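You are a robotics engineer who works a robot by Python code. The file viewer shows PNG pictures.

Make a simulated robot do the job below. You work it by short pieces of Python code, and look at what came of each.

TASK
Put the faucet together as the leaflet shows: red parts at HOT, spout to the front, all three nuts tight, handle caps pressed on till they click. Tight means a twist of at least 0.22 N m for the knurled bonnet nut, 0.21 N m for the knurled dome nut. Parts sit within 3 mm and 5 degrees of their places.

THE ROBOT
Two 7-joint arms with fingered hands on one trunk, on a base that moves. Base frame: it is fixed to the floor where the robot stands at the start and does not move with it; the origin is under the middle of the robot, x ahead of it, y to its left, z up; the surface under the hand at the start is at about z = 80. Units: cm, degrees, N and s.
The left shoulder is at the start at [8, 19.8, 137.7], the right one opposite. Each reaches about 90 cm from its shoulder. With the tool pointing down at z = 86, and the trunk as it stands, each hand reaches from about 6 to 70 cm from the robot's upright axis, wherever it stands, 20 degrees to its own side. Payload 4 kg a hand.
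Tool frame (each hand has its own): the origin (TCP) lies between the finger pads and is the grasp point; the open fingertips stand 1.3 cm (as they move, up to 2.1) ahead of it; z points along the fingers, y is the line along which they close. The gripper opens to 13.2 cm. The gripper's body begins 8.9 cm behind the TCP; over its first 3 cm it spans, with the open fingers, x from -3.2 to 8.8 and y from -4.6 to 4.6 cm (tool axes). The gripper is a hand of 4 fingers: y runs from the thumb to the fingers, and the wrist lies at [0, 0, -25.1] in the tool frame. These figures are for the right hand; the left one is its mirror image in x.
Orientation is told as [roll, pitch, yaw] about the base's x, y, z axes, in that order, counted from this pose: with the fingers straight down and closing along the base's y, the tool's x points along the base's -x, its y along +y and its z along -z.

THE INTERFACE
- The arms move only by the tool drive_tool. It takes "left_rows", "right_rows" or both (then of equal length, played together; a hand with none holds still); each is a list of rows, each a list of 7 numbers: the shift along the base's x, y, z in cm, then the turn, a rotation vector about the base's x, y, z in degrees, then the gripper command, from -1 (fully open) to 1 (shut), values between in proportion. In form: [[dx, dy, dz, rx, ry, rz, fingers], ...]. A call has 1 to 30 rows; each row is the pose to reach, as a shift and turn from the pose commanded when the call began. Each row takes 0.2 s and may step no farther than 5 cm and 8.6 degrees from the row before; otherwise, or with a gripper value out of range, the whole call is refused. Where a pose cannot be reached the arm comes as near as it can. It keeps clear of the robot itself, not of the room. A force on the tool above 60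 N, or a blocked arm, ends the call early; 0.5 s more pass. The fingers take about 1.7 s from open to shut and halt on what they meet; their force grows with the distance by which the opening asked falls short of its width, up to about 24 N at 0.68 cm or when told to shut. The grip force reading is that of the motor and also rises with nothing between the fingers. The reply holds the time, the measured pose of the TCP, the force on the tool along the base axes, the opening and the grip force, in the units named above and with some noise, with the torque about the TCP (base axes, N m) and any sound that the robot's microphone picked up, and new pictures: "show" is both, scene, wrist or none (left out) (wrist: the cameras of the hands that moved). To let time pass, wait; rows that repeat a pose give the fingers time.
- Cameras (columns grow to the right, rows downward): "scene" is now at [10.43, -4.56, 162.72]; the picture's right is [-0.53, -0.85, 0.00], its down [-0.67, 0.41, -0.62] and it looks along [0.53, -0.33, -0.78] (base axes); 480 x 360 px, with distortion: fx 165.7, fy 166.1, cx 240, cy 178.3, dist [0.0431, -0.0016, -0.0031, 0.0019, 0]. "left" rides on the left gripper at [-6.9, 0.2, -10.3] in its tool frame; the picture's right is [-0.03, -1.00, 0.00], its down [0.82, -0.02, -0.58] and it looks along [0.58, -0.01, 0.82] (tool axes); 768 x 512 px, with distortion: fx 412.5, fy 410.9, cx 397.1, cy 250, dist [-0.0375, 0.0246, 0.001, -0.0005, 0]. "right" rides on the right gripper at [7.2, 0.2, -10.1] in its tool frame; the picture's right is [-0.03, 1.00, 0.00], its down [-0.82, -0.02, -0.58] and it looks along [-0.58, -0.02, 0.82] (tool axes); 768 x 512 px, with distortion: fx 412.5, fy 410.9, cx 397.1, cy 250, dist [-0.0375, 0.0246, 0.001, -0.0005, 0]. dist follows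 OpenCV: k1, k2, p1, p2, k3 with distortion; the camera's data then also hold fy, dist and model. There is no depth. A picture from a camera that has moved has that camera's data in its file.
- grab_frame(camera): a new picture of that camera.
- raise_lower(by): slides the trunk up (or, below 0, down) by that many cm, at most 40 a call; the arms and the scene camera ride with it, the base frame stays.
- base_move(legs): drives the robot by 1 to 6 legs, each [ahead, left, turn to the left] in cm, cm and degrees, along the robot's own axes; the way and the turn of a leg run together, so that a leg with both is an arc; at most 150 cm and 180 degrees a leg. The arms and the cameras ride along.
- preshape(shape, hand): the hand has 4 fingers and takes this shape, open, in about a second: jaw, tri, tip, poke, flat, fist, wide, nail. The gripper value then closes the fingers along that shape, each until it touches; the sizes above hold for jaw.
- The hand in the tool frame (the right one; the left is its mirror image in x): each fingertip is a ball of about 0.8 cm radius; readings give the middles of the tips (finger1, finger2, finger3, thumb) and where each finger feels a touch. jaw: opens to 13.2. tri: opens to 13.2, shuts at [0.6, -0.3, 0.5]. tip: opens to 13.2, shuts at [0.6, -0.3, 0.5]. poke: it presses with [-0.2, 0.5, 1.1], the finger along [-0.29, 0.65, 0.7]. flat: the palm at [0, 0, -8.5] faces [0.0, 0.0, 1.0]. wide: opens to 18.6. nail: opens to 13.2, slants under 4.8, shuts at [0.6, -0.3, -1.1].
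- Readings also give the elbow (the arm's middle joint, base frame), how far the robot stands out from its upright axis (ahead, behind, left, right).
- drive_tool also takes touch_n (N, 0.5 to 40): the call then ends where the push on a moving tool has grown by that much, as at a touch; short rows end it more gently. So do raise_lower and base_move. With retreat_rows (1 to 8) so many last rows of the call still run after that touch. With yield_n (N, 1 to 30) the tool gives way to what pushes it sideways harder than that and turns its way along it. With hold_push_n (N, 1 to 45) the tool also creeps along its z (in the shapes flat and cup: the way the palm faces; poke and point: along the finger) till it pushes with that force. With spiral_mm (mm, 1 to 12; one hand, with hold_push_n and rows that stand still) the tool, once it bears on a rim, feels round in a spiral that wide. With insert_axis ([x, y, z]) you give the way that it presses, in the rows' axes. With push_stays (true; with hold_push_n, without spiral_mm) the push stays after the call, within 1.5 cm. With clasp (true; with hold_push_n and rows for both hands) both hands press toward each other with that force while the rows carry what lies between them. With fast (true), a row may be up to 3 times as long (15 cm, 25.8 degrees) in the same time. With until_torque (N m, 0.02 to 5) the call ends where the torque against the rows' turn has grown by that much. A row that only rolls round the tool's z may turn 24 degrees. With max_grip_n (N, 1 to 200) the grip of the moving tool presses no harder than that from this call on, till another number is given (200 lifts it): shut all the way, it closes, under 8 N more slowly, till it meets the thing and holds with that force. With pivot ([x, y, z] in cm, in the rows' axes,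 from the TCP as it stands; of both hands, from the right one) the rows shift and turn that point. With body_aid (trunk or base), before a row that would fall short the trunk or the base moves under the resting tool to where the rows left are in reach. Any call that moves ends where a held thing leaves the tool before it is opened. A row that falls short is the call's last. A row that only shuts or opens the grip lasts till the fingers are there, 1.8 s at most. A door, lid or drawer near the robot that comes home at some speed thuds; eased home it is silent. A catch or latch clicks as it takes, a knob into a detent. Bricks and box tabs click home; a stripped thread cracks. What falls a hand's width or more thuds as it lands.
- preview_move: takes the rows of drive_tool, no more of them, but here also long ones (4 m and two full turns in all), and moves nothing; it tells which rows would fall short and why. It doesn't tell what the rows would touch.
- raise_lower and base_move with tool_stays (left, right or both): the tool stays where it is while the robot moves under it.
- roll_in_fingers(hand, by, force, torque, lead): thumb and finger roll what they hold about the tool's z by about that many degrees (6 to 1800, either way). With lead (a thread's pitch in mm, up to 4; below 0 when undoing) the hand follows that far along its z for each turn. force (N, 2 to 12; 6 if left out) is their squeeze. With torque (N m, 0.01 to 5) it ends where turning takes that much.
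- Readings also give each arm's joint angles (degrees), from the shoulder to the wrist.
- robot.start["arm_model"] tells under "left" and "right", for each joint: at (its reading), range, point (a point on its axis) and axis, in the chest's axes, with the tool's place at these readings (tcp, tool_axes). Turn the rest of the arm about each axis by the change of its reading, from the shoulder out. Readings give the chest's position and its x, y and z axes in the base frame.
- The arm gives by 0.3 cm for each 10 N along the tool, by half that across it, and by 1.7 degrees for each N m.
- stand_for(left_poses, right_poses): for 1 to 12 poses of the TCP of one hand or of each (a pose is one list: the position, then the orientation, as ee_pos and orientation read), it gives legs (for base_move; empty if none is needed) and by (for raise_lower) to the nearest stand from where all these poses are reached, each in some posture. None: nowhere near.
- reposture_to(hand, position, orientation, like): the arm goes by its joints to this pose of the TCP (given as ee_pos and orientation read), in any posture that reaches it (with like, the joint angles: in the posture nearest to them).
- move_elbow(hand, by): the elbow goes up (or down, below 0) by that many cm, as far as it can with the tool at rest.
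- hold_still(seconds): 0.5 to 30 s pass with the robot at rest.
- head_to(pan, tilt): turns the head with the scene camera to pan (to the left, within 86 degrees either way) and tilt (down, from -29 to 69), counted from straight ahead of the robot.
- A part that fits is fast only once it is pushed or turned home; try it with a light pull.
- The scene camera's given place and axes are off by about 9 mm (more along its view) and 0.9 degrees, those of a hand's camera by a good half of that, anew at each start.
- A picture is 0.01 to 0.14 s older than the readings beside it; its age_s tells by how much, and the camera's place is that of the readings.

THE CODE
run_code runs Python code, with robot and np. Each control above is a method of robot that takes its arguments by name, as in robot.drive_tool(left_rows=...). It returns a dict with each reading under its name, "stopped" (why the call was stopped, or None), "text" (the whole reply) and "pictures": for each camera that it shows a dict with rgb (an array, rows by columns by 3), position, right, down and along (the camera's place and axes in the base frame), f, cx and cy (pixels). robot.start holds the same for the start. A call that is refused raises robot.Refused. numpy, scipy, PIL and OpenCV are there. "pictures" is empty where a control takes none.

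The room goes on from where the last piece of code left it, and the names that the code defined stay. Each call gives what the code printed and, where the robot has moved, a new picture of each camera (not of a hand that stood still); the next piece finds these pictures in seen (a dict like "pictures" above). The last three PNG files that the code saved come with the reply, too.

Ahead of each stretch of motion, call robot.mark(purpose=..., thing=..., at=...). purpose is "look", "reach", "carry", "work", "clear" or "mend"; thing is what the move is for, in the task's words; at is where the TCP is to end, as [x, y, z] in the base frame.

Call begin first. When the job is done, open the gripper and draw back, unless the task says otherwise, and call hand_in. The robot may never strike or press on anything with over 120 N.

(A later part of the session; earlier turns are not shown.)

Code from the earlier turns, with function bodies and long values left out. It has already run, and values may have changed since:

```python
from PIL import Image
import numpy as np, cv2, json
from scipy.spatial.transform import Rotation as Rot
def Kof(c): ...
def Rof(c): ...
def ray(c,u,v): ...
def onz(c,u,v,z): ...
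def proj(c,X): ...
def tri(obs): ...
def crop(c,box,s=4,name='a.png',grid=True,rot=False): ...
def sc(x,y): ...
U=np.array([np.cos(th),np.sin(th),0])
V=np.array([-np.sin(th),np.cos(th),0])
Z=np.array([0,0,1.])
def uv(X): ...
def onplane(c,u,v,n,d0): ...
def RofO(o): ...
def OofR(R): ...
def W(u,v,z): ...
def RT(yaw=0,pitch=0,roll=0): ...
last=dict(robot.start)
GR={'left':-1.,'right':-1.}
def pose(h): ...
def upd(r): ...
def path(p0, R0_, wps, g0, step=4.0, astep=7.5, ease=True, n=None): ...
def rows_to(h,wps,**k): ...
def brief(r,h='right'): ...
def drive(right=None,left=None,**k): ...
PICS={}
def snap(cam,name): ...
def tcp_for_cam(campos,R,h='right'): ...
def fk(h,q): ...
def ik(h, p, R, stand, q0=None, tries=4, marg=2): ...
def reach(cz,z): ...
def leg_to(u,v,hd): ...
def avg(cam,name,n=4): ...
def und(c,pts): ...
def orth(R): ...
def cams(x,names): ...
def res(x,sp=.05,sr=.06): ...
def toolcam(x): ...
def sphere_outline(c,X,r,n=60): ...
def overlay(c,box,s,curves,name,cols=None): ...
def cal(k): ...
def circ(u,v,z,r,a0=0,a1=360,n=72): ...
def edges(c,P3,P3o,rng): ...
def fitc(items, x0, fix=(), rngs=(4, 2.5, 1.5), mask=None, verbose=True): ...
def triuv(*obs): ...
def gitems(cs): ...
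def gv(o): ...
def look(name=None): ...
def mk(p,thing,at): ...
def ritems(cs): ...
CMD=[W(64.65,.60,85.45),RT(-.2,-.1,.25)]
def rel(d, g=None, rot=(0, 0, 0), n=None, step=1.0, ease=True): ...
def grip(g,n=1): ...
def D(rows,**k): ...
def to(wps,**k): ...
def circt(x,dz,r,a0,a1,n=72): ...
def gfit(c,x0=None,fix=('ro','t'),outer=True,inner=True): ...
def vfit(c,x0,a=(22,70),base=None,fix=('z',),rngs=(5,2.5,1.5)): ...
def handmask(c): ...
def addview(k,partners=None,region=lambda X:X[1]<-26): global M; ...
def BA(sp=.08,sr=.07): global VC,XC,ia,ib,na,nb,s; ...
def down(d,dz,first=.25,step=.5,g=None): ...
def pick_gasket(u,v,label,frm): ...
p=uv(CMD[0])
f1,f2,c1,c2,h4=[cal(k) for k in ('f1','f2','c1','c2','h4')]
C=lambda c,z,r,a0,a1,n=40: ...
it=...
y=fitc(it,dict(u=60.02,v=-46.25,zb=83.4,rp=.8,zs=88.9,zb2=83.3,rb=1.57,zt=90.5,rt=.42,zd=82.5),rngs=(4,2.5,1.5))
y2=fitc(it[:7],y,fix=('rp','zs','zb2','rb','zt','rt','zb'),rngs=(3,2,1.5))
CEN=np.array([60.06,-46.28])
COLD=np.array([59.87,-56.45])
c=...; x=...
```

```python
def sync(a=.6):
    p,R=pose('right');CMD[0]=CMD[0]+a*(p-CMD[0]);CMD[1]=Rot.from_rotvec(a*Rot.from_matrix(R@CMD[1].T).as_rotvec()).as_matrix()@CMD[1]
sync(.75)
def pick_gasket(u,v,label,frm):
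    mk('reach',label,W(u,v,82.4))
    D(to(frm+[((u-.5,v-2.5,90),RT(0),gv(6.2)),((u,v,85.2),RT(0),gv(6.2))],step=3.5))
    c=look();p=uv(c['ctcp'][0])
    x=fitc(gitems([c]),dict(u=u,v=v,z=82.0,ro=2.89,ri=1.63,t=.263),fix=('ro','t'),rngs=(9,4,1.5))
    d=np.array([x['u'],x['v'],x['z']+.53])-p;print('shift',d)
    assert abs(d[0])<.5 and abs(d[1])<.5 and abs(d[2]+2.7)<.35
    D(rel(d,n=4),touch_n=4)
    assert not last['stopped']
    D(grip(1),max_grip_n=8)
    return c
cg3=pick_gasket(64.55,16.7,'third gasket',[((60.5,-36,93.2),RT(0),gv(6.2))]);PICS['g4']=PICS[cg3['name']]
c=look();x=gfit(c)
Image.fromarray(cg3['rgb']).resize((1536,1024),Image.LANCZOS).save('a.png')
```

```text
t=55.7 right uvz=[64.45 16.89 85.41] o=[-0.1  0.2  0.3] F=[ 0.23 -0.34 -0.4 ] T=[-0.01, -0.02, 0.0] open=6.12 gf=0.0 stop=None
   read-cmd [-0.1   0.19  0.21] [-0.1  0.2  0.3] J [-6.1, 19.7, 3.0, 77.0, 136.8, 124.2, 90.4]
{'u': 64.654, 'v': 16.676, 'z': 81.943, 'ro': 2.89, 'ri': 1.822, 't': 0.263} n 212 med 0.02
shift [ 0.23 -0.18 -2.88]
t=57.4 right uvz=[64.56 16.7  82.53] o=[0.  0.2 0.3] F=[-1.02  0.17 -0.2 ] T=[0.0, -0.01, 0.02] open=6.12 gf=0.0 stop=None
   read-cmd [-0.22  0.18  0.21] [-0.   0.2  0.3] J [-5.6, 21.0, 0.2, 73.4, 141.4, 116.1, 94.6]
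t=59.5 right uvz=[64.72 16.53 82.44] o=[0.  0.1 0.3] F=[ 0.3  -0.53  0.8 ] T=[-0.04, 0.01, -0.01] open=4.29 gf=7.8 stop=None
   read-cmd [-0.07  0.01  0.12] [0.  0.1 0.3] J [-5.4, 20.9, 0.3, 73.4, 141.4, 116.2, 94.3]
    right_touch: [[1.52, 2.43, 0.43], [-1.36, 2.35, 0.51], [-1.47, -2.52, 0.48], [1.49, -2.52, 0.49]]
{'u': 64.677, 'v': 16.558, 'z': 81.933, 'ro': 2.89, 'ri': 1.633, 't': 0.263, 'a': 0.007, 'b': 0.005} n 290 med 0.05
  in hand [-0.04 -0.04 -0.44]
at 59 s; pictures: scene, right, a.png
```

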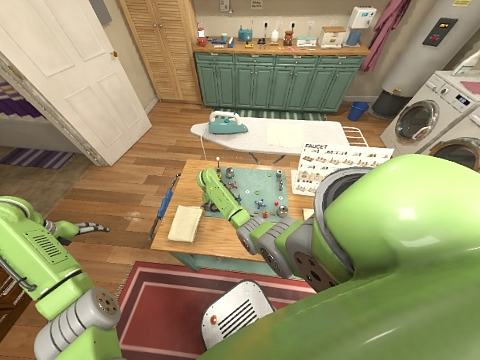

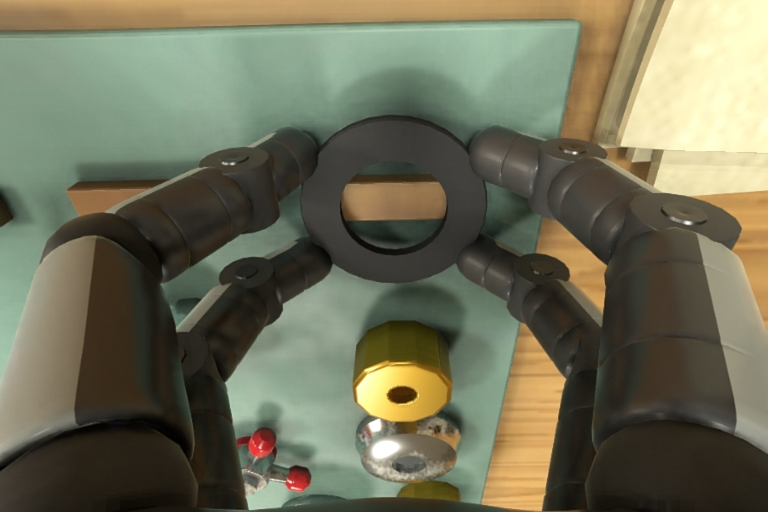

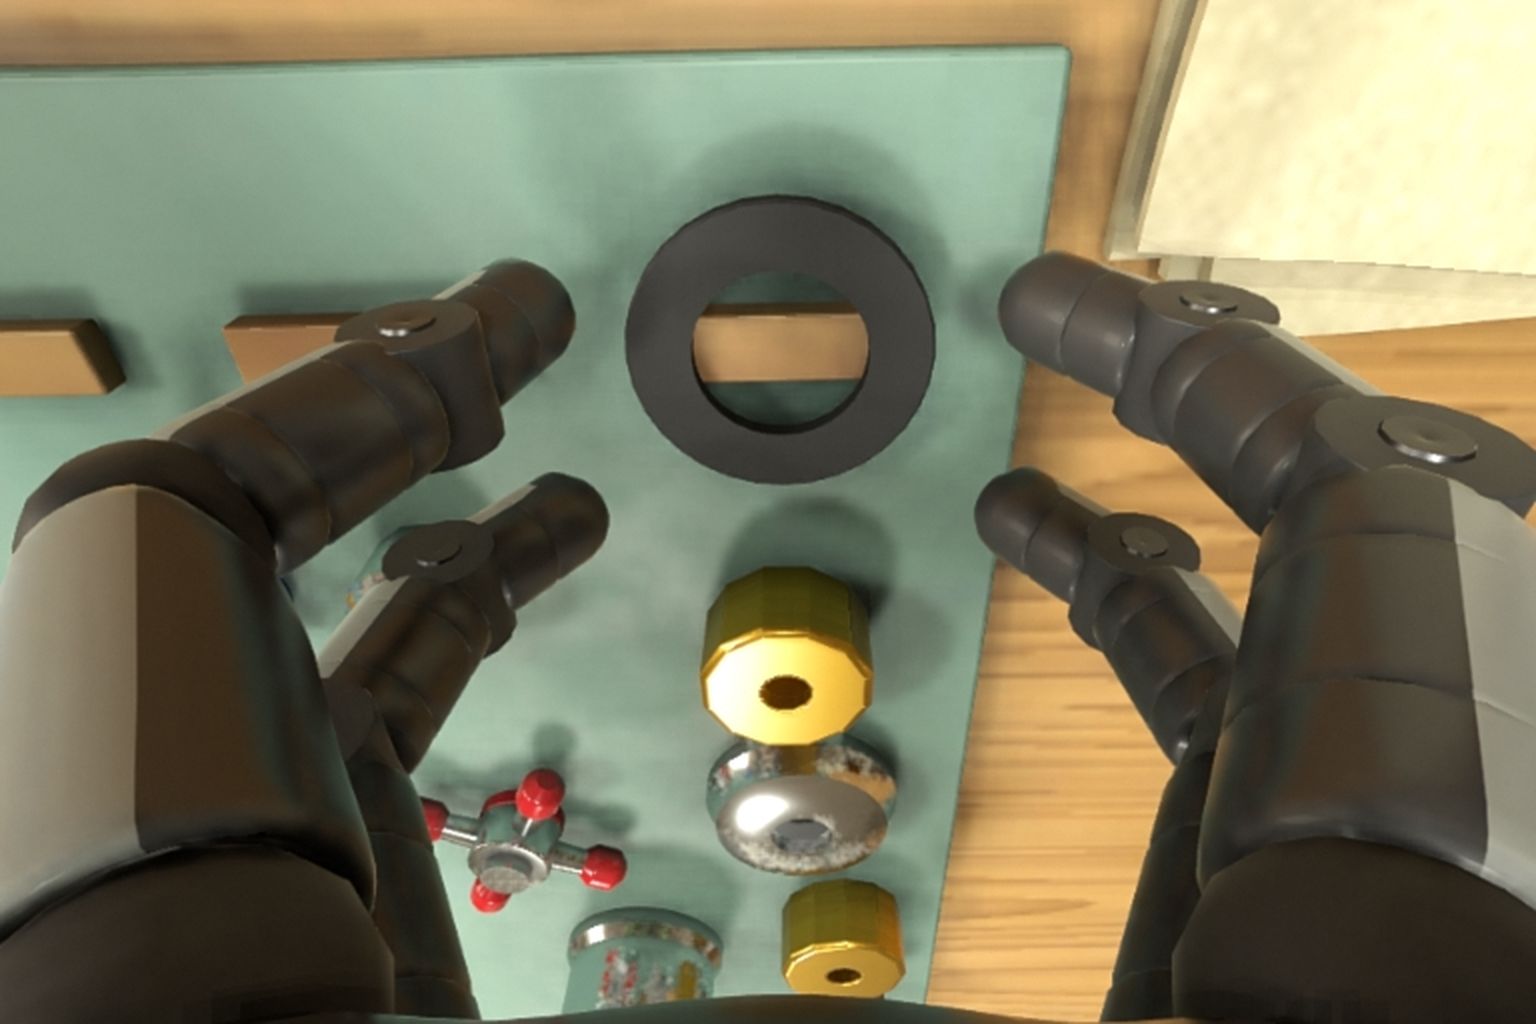

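```python
mk('carry','gasket to COLD',W(*COLD,83.8))
p=uv(CMD[0])
rows=to([((p[0],p[1],84.5),None),((p[0]-.8,p[1]-1.5,90.5),None),((60.5,-36,93.4),None),((60,-52,93.4),None),((COLD[0]+.04,COLD[1]+.3,90.5),None),((COLD[0]+.04,COLD[1],86.9),RT(0,.1,0))],step=3.7)
print(len(rows),robot.preview_move(right_rows=rows)['text'][:200])
D(rows)
c=look('k1');x=gfit(c)
def valvefit(c,u,v,z=85.42,ri=1.127,ro=1.57,fix=('ri','ro'),ai=(32,120),ao=(27,70)):
    it=[(c,lambda x,k=k,s_=s_,a=a:circ(x['u'],x['v'],x['z'],x[k],s_*a[0],s_*a[1],40)) for k,a in (('ri',ai),('ro',ao)) for s_ in (1,-1) if a]
    y=fitc(it,dict(u=u,v=v,z=z,ro=ro,ri=ri),fix=fix,rngs=(7,3,1.5));return y,[proj(c,f(y)) for c_,f in it]
y,cu=valvefit(c,*COLD);y2,_=valvefit(c,*COLD,fix=('z',))
print('valve - gasket',[np.array([y[k]-x[k] for k in 'uvz']) for y in (y,y2)])
overlay(c,(310,130,480,280),6,cu,'a.png')
```

```text
25 every row is in reach
right fingertips at the last pose, as now bent (base frame): [[36.5, -70.0, 86.4], [39.8, -71.3, 86.4], [37.9, -76.7, 86.4], [34.4, -75.4, 86.4]]
t=65.7 right uvz=[ 59.81 -56.5   87.08] o=[0.1 0.4 0.3] F=[-0.12  1.23 -0.4 ] T=[0.02, -0.01, -0.01] open=4.22 gf=8.0 stop=None
   read-cmd [-0.1  -0.05  0.18] [0.1 0.3 0.3] J [93.1, 21.3, 17.1, 58.1, 139.4, 119.3, -6.0]
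    right_touch: [[1.6, 2.4, 0.53], [-1.51, 2.47, 0.5], [-1.59, -2.36, 0.48], [1.45, -2.54, 0.51]]
{'u': 59.938, 'v': -56.53, 'z': 86.563, 'ro': 2.89, 'ri': 1.639, 't': 0.263, 'a': 0.003, 'b': 0.003} n 336 med 0.02
  in hand [-0.01 -0.04 -0.48]
{'u': 60.129, 'v': -56.45, 'z': 85.423, 'ro': 1.57, 'ri': 1.127} n 155 med 0.05
{'u': 60.13, 'v': -56.45, 'z': 85.42, 'ro': 1.571, 'ri': 1.127} n 155 med 0.04
valve - gasket [array([ 0.19,  0.08, -1.14]), array([ 0.19,  0.08, -1.14])]
at 66 s; pictures: scene, right, a.png
```

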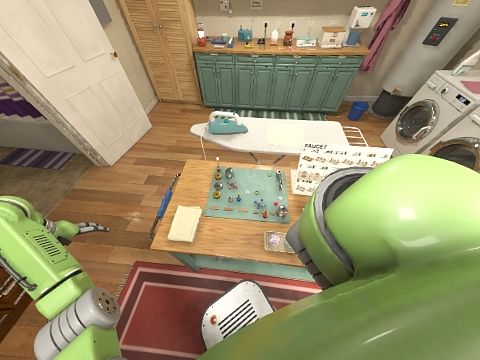

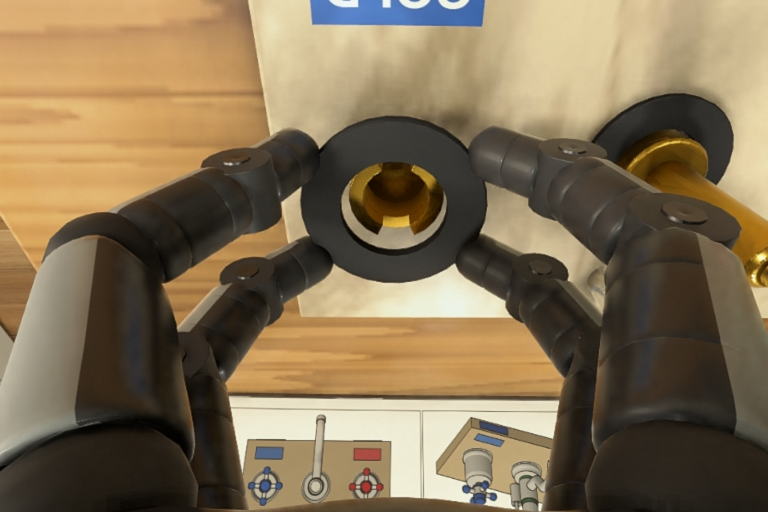

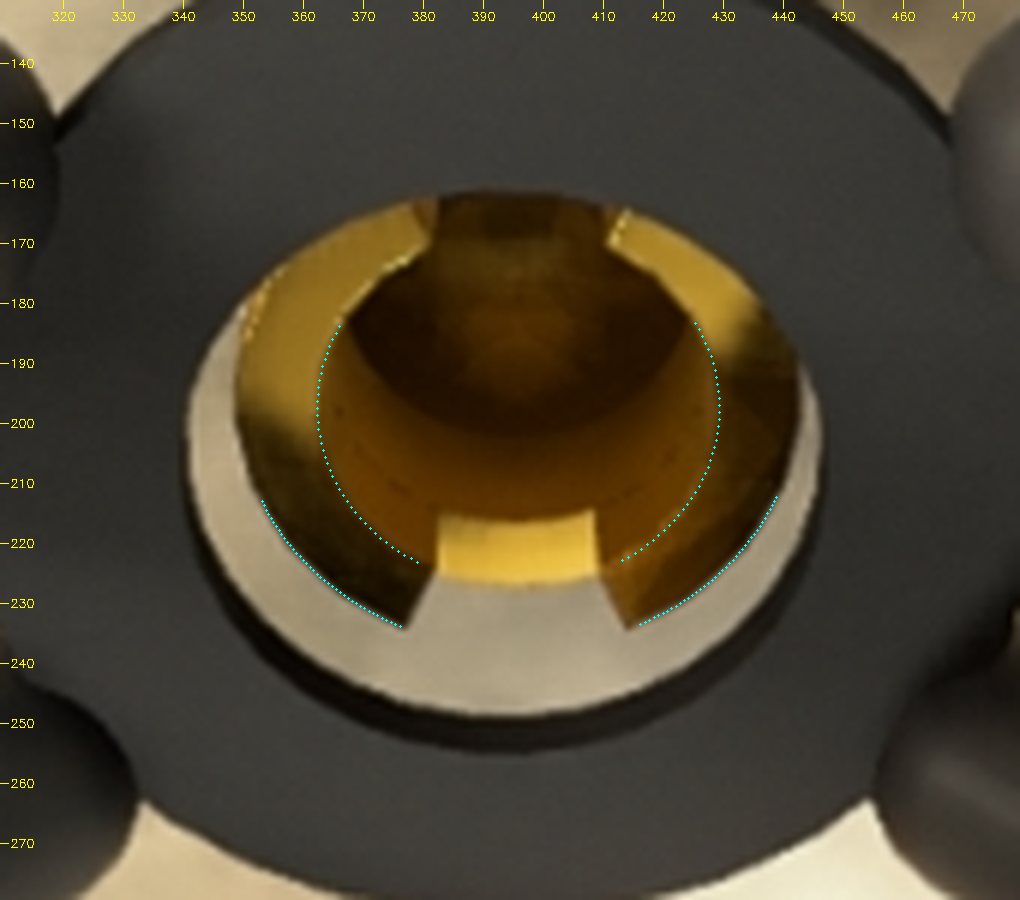

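```python
D(down((.16,.08),3.15,first=.4,step=.45),touch_n=2.5)
c=look('k2');x=gfit(c,inner=False)
if x['z']<84 and abs(x['a'])<.05 and abs(x['b'])<.05:
    y,cu=valvefit(c,x['u'],x['v'],ai=(32,145),ao=(27,100));print('valve - gasket',np.array([y[k]-x[k] for k in 'uvz']))
    mk('clear','gasket at COLD',W(*COLD,93))
    D(grip(gv(6.2)))
    D(rel((0,0,6.2),step=3))
    c=look('k3')
    x=fitc([(c,lambda x:circ(x['u'],x['v'],x['z'],x['ro'],30,75)),(c,lambda x:circ(x['u'],x['v'],x['z'],x['ro'],-75,-30)),(c,lambda x:circ(x['u'],x['v'],x['z']-.26,x['ro'],110,250))],dict(u=60.0,v=-56.45,z=82.8,ro=2.89),fix=('ro',),rngs=(6,3,1.5))
    y,cu=valvefit(c,x['u'],x['v'],ai=(32,145),ao=(27,100))
g2,g1,r1c,R0c=[cal(k) for k in ('g2','g1','r1','R0')]
crop(r1c,(400,95,470,180),10,'a.png');crop(g2,(410,255,520,415),7,'b.png');crop(R0c,(435,305,505,390),10,'c.png')
```

```text
t=67.8 right uvz=[ 60.03 -56.39  83.95] o=[0.1 0.4 0.3] F=[-0.12 -0.26  0.2 ] T=[0.01, -0.01, -0.02] open=4.22 gf=7.7 stop=None
   read-cmd [-0.04 -0.02  0.2 ] [0.1 0.3 0.3] J [92.8, 23.7, 12.6, 54.9, 143.7, 111.3, -1.4]
    right_touch: [[1.61, 2.4, 0.43], [-1.47, 2.44, 0.56], [-1.58, -2.48, 0.48], [1.51, -2.51, 0.5]]
{'u': 60.078, 'v': -56.443, 'z': 83.389, 'ro': 2.89, 'ri': 1.63, 't': 0.263, 'a': -0.001, 'b': -0.0} n 157 med 0.04
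  in hand [-0.02 -0.03 -0.46]
{'u': 60.035, 'v': -56.438, 'z': 85.372, 'ro': 1.57, 'ri': 1.127} n 160 med 0.22
valve - gasket [-0.04  0.    1.98]
t=69.3 right uvz=[ 60.02 -56.37  83.96] o=[0.1 0.4 0.3] F=[-0.15  1.01  0.2 ] T=[-0.03, -0.01, -0.01] open=6.29 gf=0.1 stop=None
   read-cmd [-0.05 -0.    0.21] [0.1 0.3 0.3] J [92.8, 23.7, 12.6, 54.9, 143.7, 111.3, -1.4]
t=70.5 right uvz=[ 59.93 -56.36  89.96] o=[0.  0.3 0.3] F=[-0.51  0.24 -0.7 ] T=[0.03, 0.0, 0.01] open=6.21 gf=0.2 stop=None
   read-cmd [-0.14  0.01  0.01] [-0.   0.2  0.3] J [93.0, 19.6, 21.6, 60.2, 135.0, 126.6, -10.1]
{'u': 59.951, 'v': -56.453, 'z': 82.719, 'ro': 2.89} n 216 med 0.01
{'u': 59.913, 'v': -56.416, 'z': 85.333, 'ro': 1.57, 'ri': 1.127} n 151 med 0.22
at 71 s; pictures: scene, right, a.png, b.png, c.png
```

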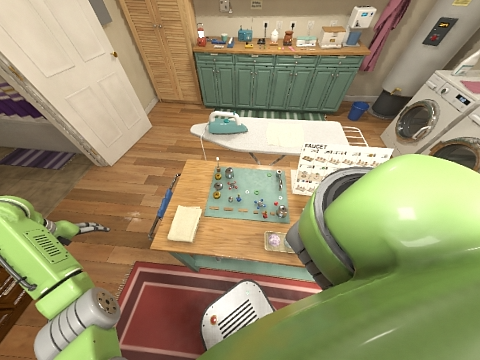

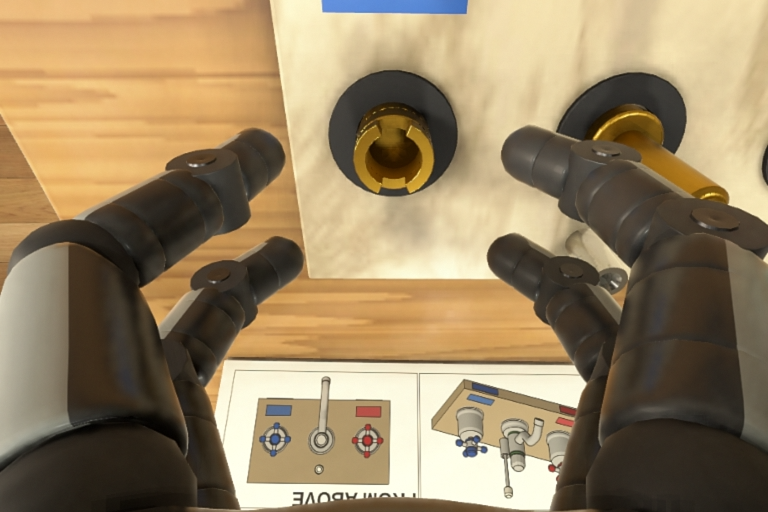

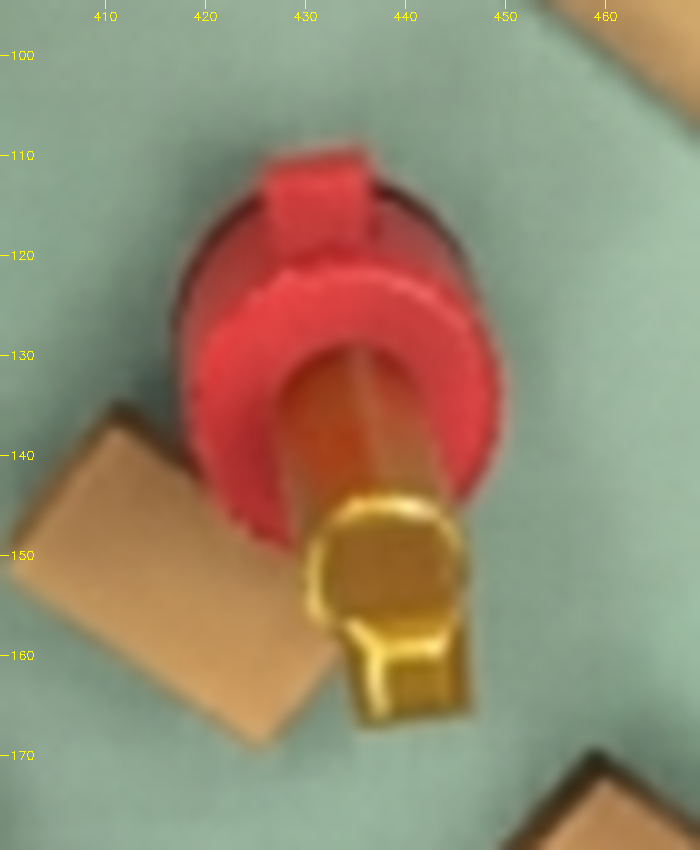

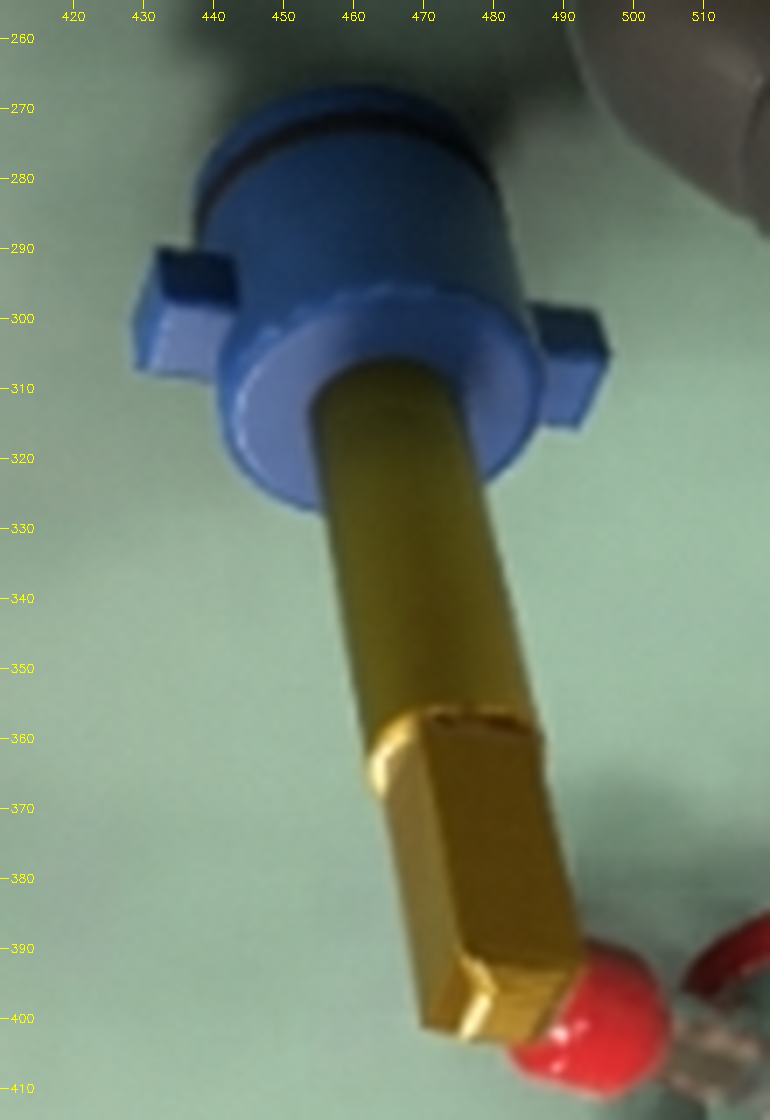

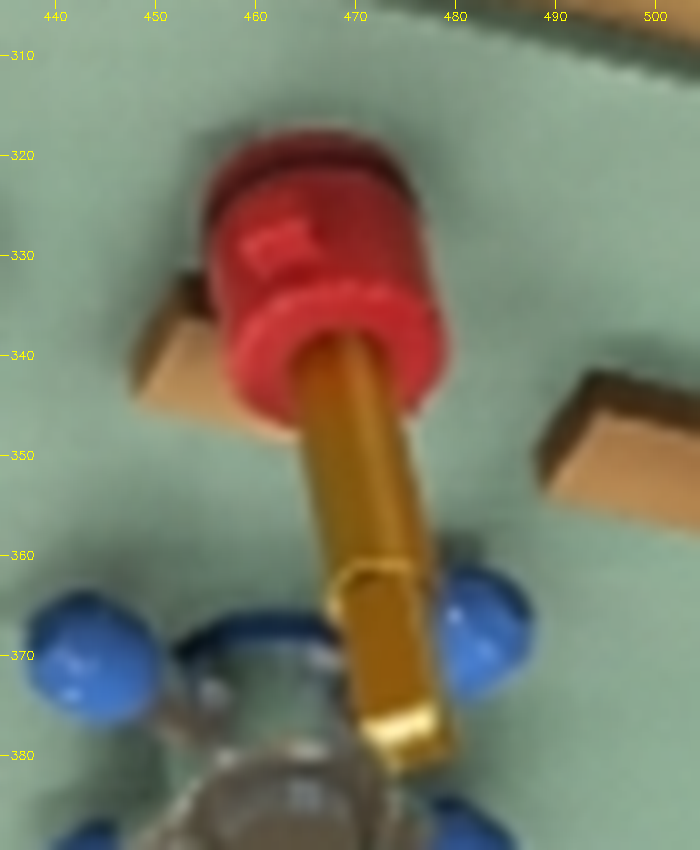

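```python
COLD=np.array([59.92,-56.43])
mk('reach','red cartridge',W(62.45,-11.18,85.8))
rows=to([((60,-54.5,93.3),RT(0)),((60.3,-40,93.5),RT(14)),((62.3,-11.4,92),RT(44))],step=4)
D(rows)
r=upd(robot.preshape(shape='tip',hand='right'));GR['right']=-1;print(r['right_fingertips'],r['right_opening'])
c=look('rc1')
crop(c,(340,70,450,190),8,'a.png')
```

```text
t=73.8 right uvz=[ 62.08 -11.32  91.99] o=[-0.3  0.4 44. ] F=[ 0.55 -0.33 -0.5 ] T=[0.01, -0.02, -0.01] open=6.21 gf=0.1 stop=None
   read-cmd [-0.22  0.08 -0.01] [-0.3  0.4 -0. ] J [30.4, -22.9, 39.5, 97.0, 117.7, 150.1, -8.5]
[[1.78, 7.29, 0.48], [-1.88, 7.23, 0.53], [-1.87, -7.31, 0.59], [1.85, -7.28, 0.64]] 12.63
at 75 s; pictures: scene, right, a.png
```

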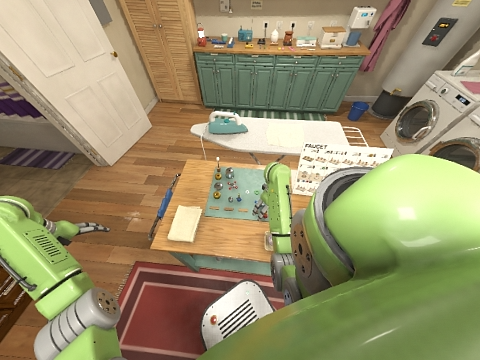

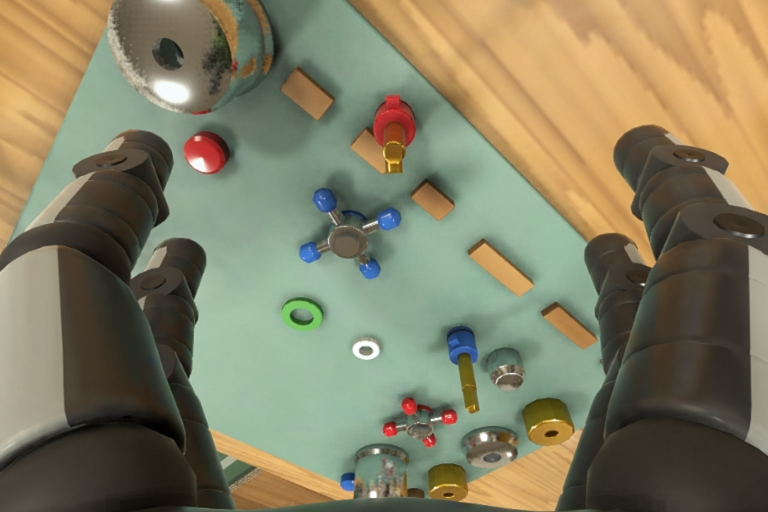

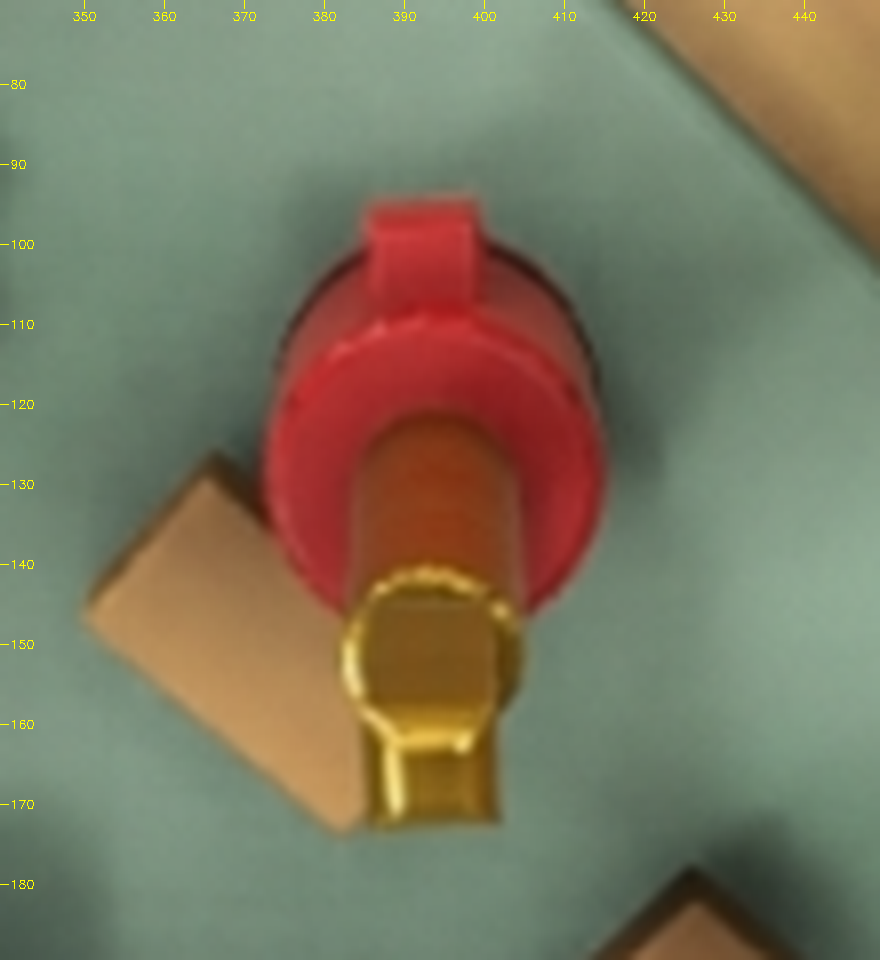

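```python
rc1=c
def camdir(c,u,v):
    d=np.array([u,v])-uv(c['position'])[:2];return np.degrees(np.arctan2(d[1],d[0]))
def CC(c,z,r,a0,a1,u0,v0,n=40):
    b=camdir(c,u0,v0)
    def fn(x):
        zz=eval(z,{},x) if isinstance(z,str) else z;rr=eval(r,{},x) if isinstance(r,str) else r
        if 'a' in x: return circt(x,zz-x['z'],rr,b+a0,b+a1,n)
        return circ(x['u'],x['v'],zz,rr,b+a0,b+a1,n)
    return (c,fn)
def LL(c,p0,p1,n=16):
    # line in the part's own axes (turned by x['ph'])
    def fn(x):
        e=[np.array([eval(q,{},x) if isinstance(q,str) else q for q in p],float) for p in (p0,p1)]
        P_=e[0]+np.linspace(0,1,n)[:,None]*(e[1]-e[0]);a=np.radians(x['ph'])
        dz=P_[:,2]-x['z'] if 'a' in x else 0*P_[:,2];du=P_[:,0]*np.cos(a)-P_[:,1]*np.sin(a);dv=P_[:,0]*np.sin(a)+P_[:,1]*np.cos(a)
        A_,B_=x.get('a',0),x.get('b',0)
        return np.outer(x['u']+du-A_*dz,U)+np.outer(x['v']+dv-B_*dz,V)+np.outer(P_[:,2]+A_*du+B_*dv,Z)
    return (c,fn)
def show(c,it,x,box,s,name): overlay(c,box,s,[proj(c,f(x)) for c_,f in it if c_ is c],name)
g3=cal('g3')
print('blue');
for p in [(429,307),(443,297),(431.5,297),(432.5,290),(496.5,305),(492,315.5),(494.5,298.7)]: print(p,uv(onz(g2,*p,82.65)))
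bu,bv=71.0,3.7
it=[CC(g2,'zt','rb',30,70,bu,bv),CC(g2,'zt','rb',-75,-30,bu,bv),CC(g2,'z','rb0',130,230,bu,bv),CC(g2,'zt','rs',120,240,bu,bv),CC(g2,'zq','rs',130,230,bu,bv),
 LL(g2,(0,'-rs',83.5),(0,'-rs',85.6)),LL(g2,(0,'rs',83.5),(0,'rs',85.6))]
it=it[:5]+[CC(c_,z,r,a0,a1,bu,bv) for c_ in (g1,r1c,rc1) for z,r,a0,a1 in (('z','rb0',130,230),('zt','rb',40,70),('zt','rb',-70,-40),('zt','rs',130,230))]
xb=fitc(it,dict(u=bu,v=bv,z=80.9,rb0=1.0,zt=83.2,rb=1.03,rs=.45,zq=85.9),rngs=(4,2.5,1.5))
xb=fitc(it[:5],xb,fix=('z',),rngs=(4,2.5,1.5))
show(g2,it,xb,(410,255,520,415),7,'a.png')
ru,rv=62.45,-11.18
it=[CC(c_,z,r,a0,a1,ru,rv) for c_ in (rc1,r1c,R0c) for z,r,a0,a1 in (('zt','rb',40,100),('zt','rb',-100,-40),('zt','rs',130,230))]
xr=fitc(it,dict(u=ru,v=rv,zt=83.2,rb=1.03,rs=.45),rngs=(4,2.5,1.5))
xr=fitc(it[:3],xr,fix=('zt',),rngs=(3,2,1.5))
show(rc1,it,xr,(340,70,450,190),8,'b.png')
for p,z in [((392.3,97),xr['zt']-.5),((385.3,172.7),87.35),((402,172.3),87.35)]:
    q=uv(onz(rc1,*p,z))-[xr['u'],xr['v'],0];print(q,np.degrees(np.arctan2(q[1],q[0])))
```

```text
blue
(429, 307) [71.07  2.14 82.65]
(443, 297) [70.48  2.74 82.65]
(431.5, 297) [70.47  2.23 82.65]
(432.5, 290) [70.06  2.26 82.65]
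(496.5, 305) [71.03  5.17 82.65]
(492, 315.5) [71.68  5.04 82.65]
(494.5, 298.7) [70.65  5.03 82.65]
{'u': 71.029, 'v': 3.638, 'z': 81.079, 'rb0': 1.022, 'zt': 83.157, 'rb': 0.974, 'rs': 0.499, 'zq': 85.953} n 677 med 0.24
{'u': 71.029, 'v': 3.648, 'z': 81.079, 'rb0': 1.013, 'zt': 83.122, 'rb': 1.002, 'rs': 0.457, 'zq': 85.919} n 195 med 0.01
{'u': 62.504, 'v': -11.156, 'zt': 82.881, 'rb': 1.034, 'rs': 0.408} n 325 med 0.24
{'u': 62.549, 'v': -11.102, 'zt': 82.881, 'rb': 1.034, 'rs': 0.47} n 120 med 0.02
[-1.01 -1.04 82.38] -133.92391217885006
[ 0.41 -0.05 87.35] -7.208415431223705
[-0.06  0.43 87.35] 98.5982334863846
at 75 s; pictures: a.png, b.png
```

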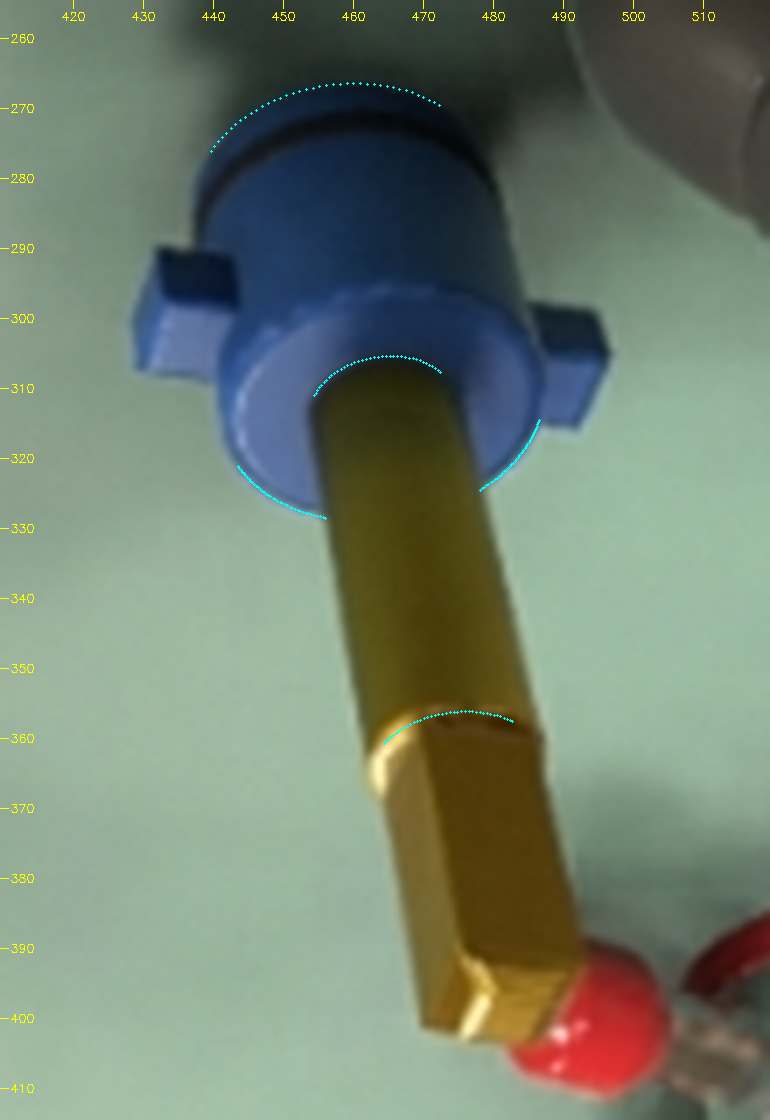

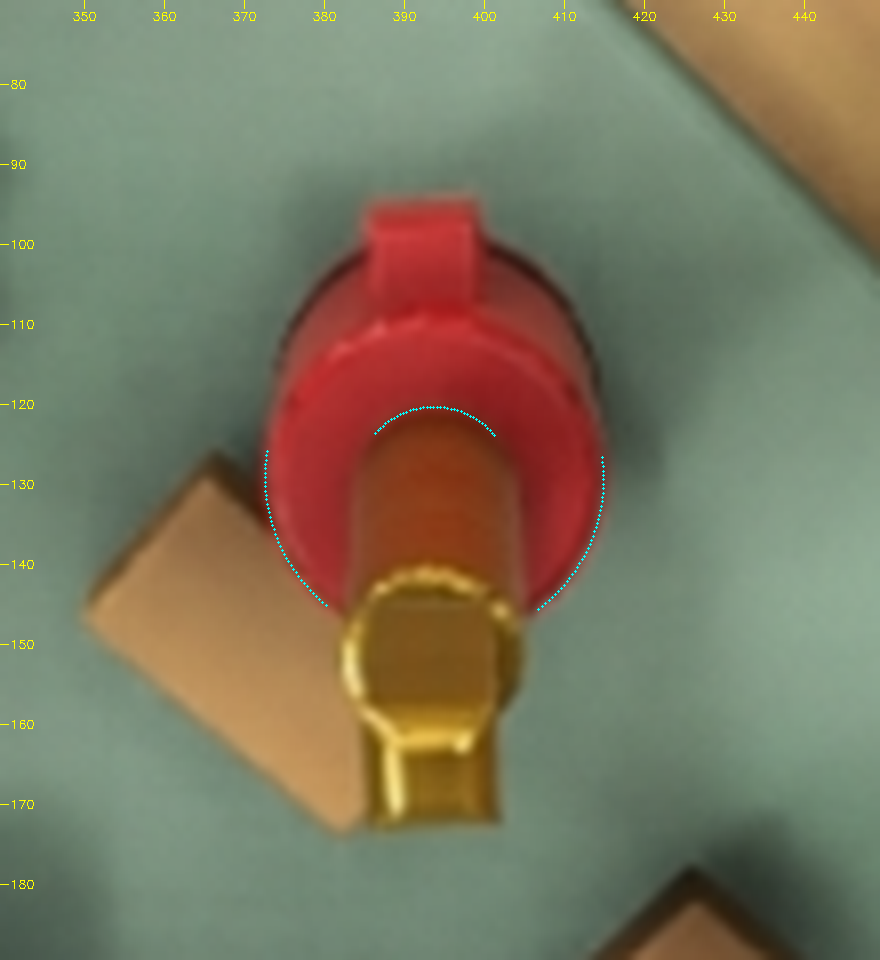

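```python
def tcpfor(u,v,z,yaw,off=(.6,-.3)):
    p=W(u,v,z)-RT(yaw)@np.array([off[0],off[1],0]);return tuple(uv(p))
sync(.5)
D(to([(tcpfor(62.52,-11.13,89.0,46),RT(46),gv(3.0))],n=7))
print(last['right_fingertips'])
c=look('rc2')
crop(c,(280,90,520,260),5,'a.png')
```

```text
t=77.3 right uvz=[ 62.69 -10.49  88.93] o=[-0.2  0.  46.1] F=[ 0.81 -0.77  0.  ] T=[-0.01, -0.01, -0.02] open=3.13 gf=0.0 stop=None
   read-cmd [-0.03 -0.   -0.07] [-0.2  0.   0.1] J [29.3, -18.8, 31.6, 96.8, 125.1, 141.3, -2.3]
[[1.79, 2.18, 0.54], [-1.82, 2.16, 0.48], [-1.82, -2.15, 0.57], [1.87, -2.52, 0.47]]
at 77 s; pictures: scene, right, a.png
```

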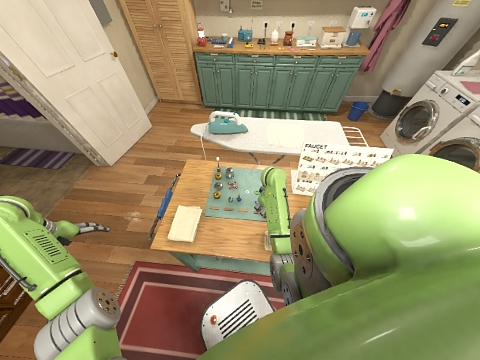

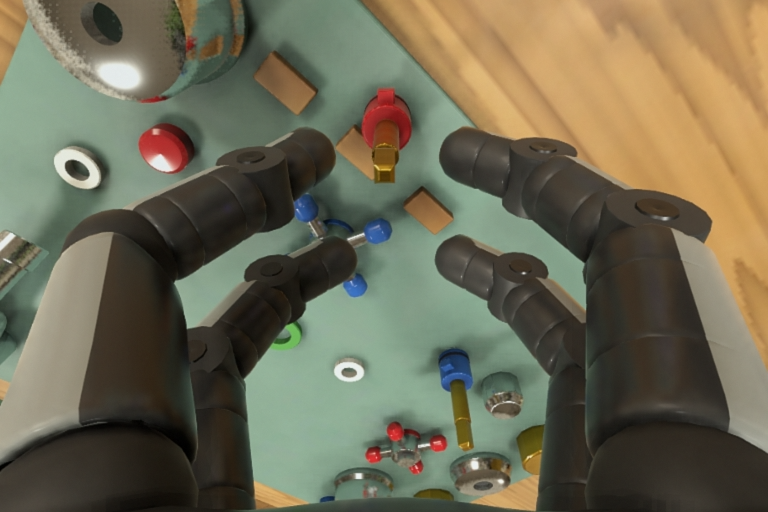

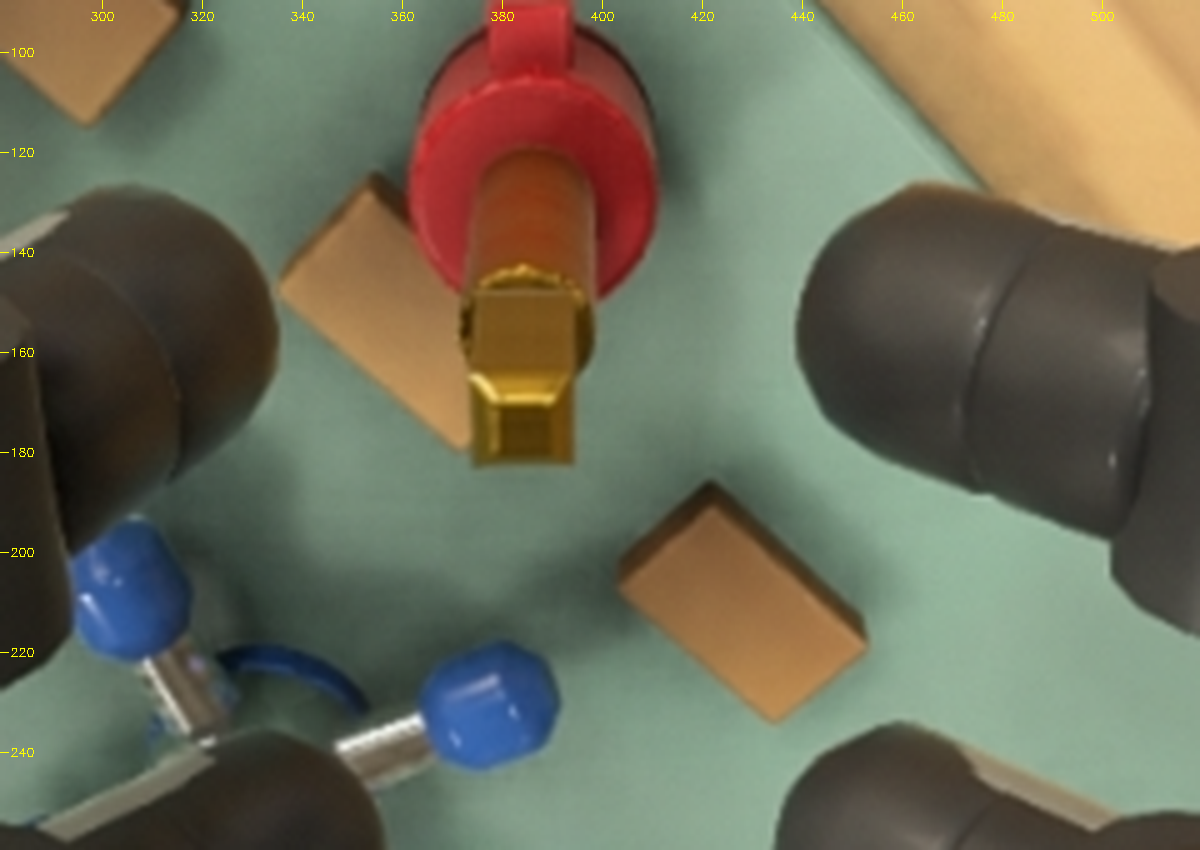

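```python
rc2=c
for o in [(('rc1',324.5,200),('r1',383,193),('g1',200,240.5)),(('rc1',389,218.5),('r1',434,204),('rc2',377.5,230.5),('g1',253,217.5)),(('rc1',370,268),('r1',420.5,245),('rc2',355.5,285),('g1',289.5,264.5)),(('rc1',310,252),('r1',372.5,236),('g1',240,285)),(('rc1',346,241),('r1',401.5,225),('g1',241,259))]: triuv(*o)
it=[CC(rc2,z,r,a0,a1,ru,rv) for z,r,a0,a1 in (('zt','rb',40,110),('zt','rb',-110,-40),('zt','rs',130,230),('zq','rs',120,240))]
xr2=fitc(it,dict(u=62.52,v=-11.13,zt=83.05,rb=1.03,rs=.46,zq=85.9),fix=('zt',),rngs=(4,2.5,1.5))
show(rc2,it,xr2,(340,80,440,195),8,'a.png')
for p,z in [((386,91.5),xr2['zt']-.5),((374,182.2),87.1),((394.4,182),87.1)]:
    q=uv(onz(rc2,*p,z))-[xr2['u'],xr2['v'],0];print(q,np.degrees(np.arctan2(q[1],q[0])))
def intool(c,x,z=None): p,R=c['ctcp'];return R.T@(W(x['u'],x['v'],x['z'] if z is None else z)-p)
print(intool(rc2,xr2,84.5))
```

```text
[ 68.35 -11.07  82.01] [array([-0.4, -1.5]), array([0.4, 0.9]), array([0.1, 0.3])]
[66.8  -7.53 81.97] [array([-0.1, -0.7]), array([-0.7,  0.1]), array([1.4, 0.6]), array([-0. ,  0.2])]
[70.3  -5.93 81.97] [array([-0.1, -0.6]), array([-0. , -0.1]), array([0.5, 0.1]), array([0.1, 0.6])]
[71.94 -9.47 81.94] [array([-0.7, -0.7]), array([0.6, 0.3]), array([0.1, 0.1])]
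[69.35 -8.58 82.66] [array([-0.1, -0.5]), array([ 0.4, -0.4]), array([0.3, 0.9])]
{'u': 62.496, 'v': -11.227, 'zt': 83.05, 'rb': 1.023, 'rs': 0.463, 'zq': 85.963} n 151 med 0.04
[-1.   -1.   82.55] -134.96524699546032
[ 0.54  0.06 87.1 ] 6.3388207591678745
[ 0.04  0.54 87.1 ] 85.26991154245236
[ 0.71 -0.34  4.52]
at 77 s; pictures: a.png
```

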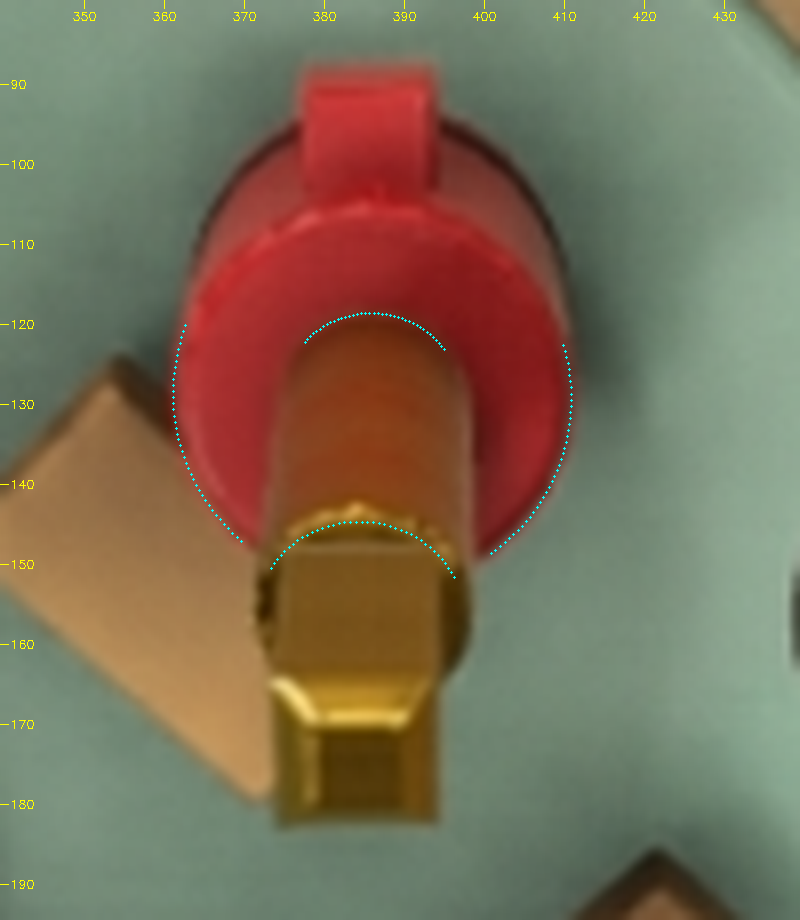

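```python
p,R=rc2['ctcp'];q=intool(rc2,xr2,84.5);d=uv(R@(q-[1.8,0,.5]));print(d)
p0=uv(CMD[0])
D(to([(p0+[d[0],d[1],-1.0],None,gv(2.4)),(p0+d,None,gv(2.2))],step=1.2),touch_n=4)
print(last['right_fingertips'])
c=look('rc3')
crop(c,(300,70,490,260),5,'a.png')
```

```text
[ 1.    0.55 -4.02]
t=79.5 right uvz=[ 63.68 -10.05  84.89] o=[-0.1  0.1 46.1] F=[ 0.35 -0.09  0.2 ] T=[-0.01, 0.0, 0.0] open=2.24 gf=0.1 stop=None
   read-cmd [-0.04 -0.11 -0.09] [-0.1  0.1  0.1] J [28.6, -14.0, 23.8, 93.5, 133.1, 129.8, 6.4]
[[1.8, 1.86, 0.43], [-1.76, 1.95, 0.52], [-1.85, -1.94, 0.52], [1.94, -1.96, 0.53]]
at 80 s; pictures: scene, right, a.png
```

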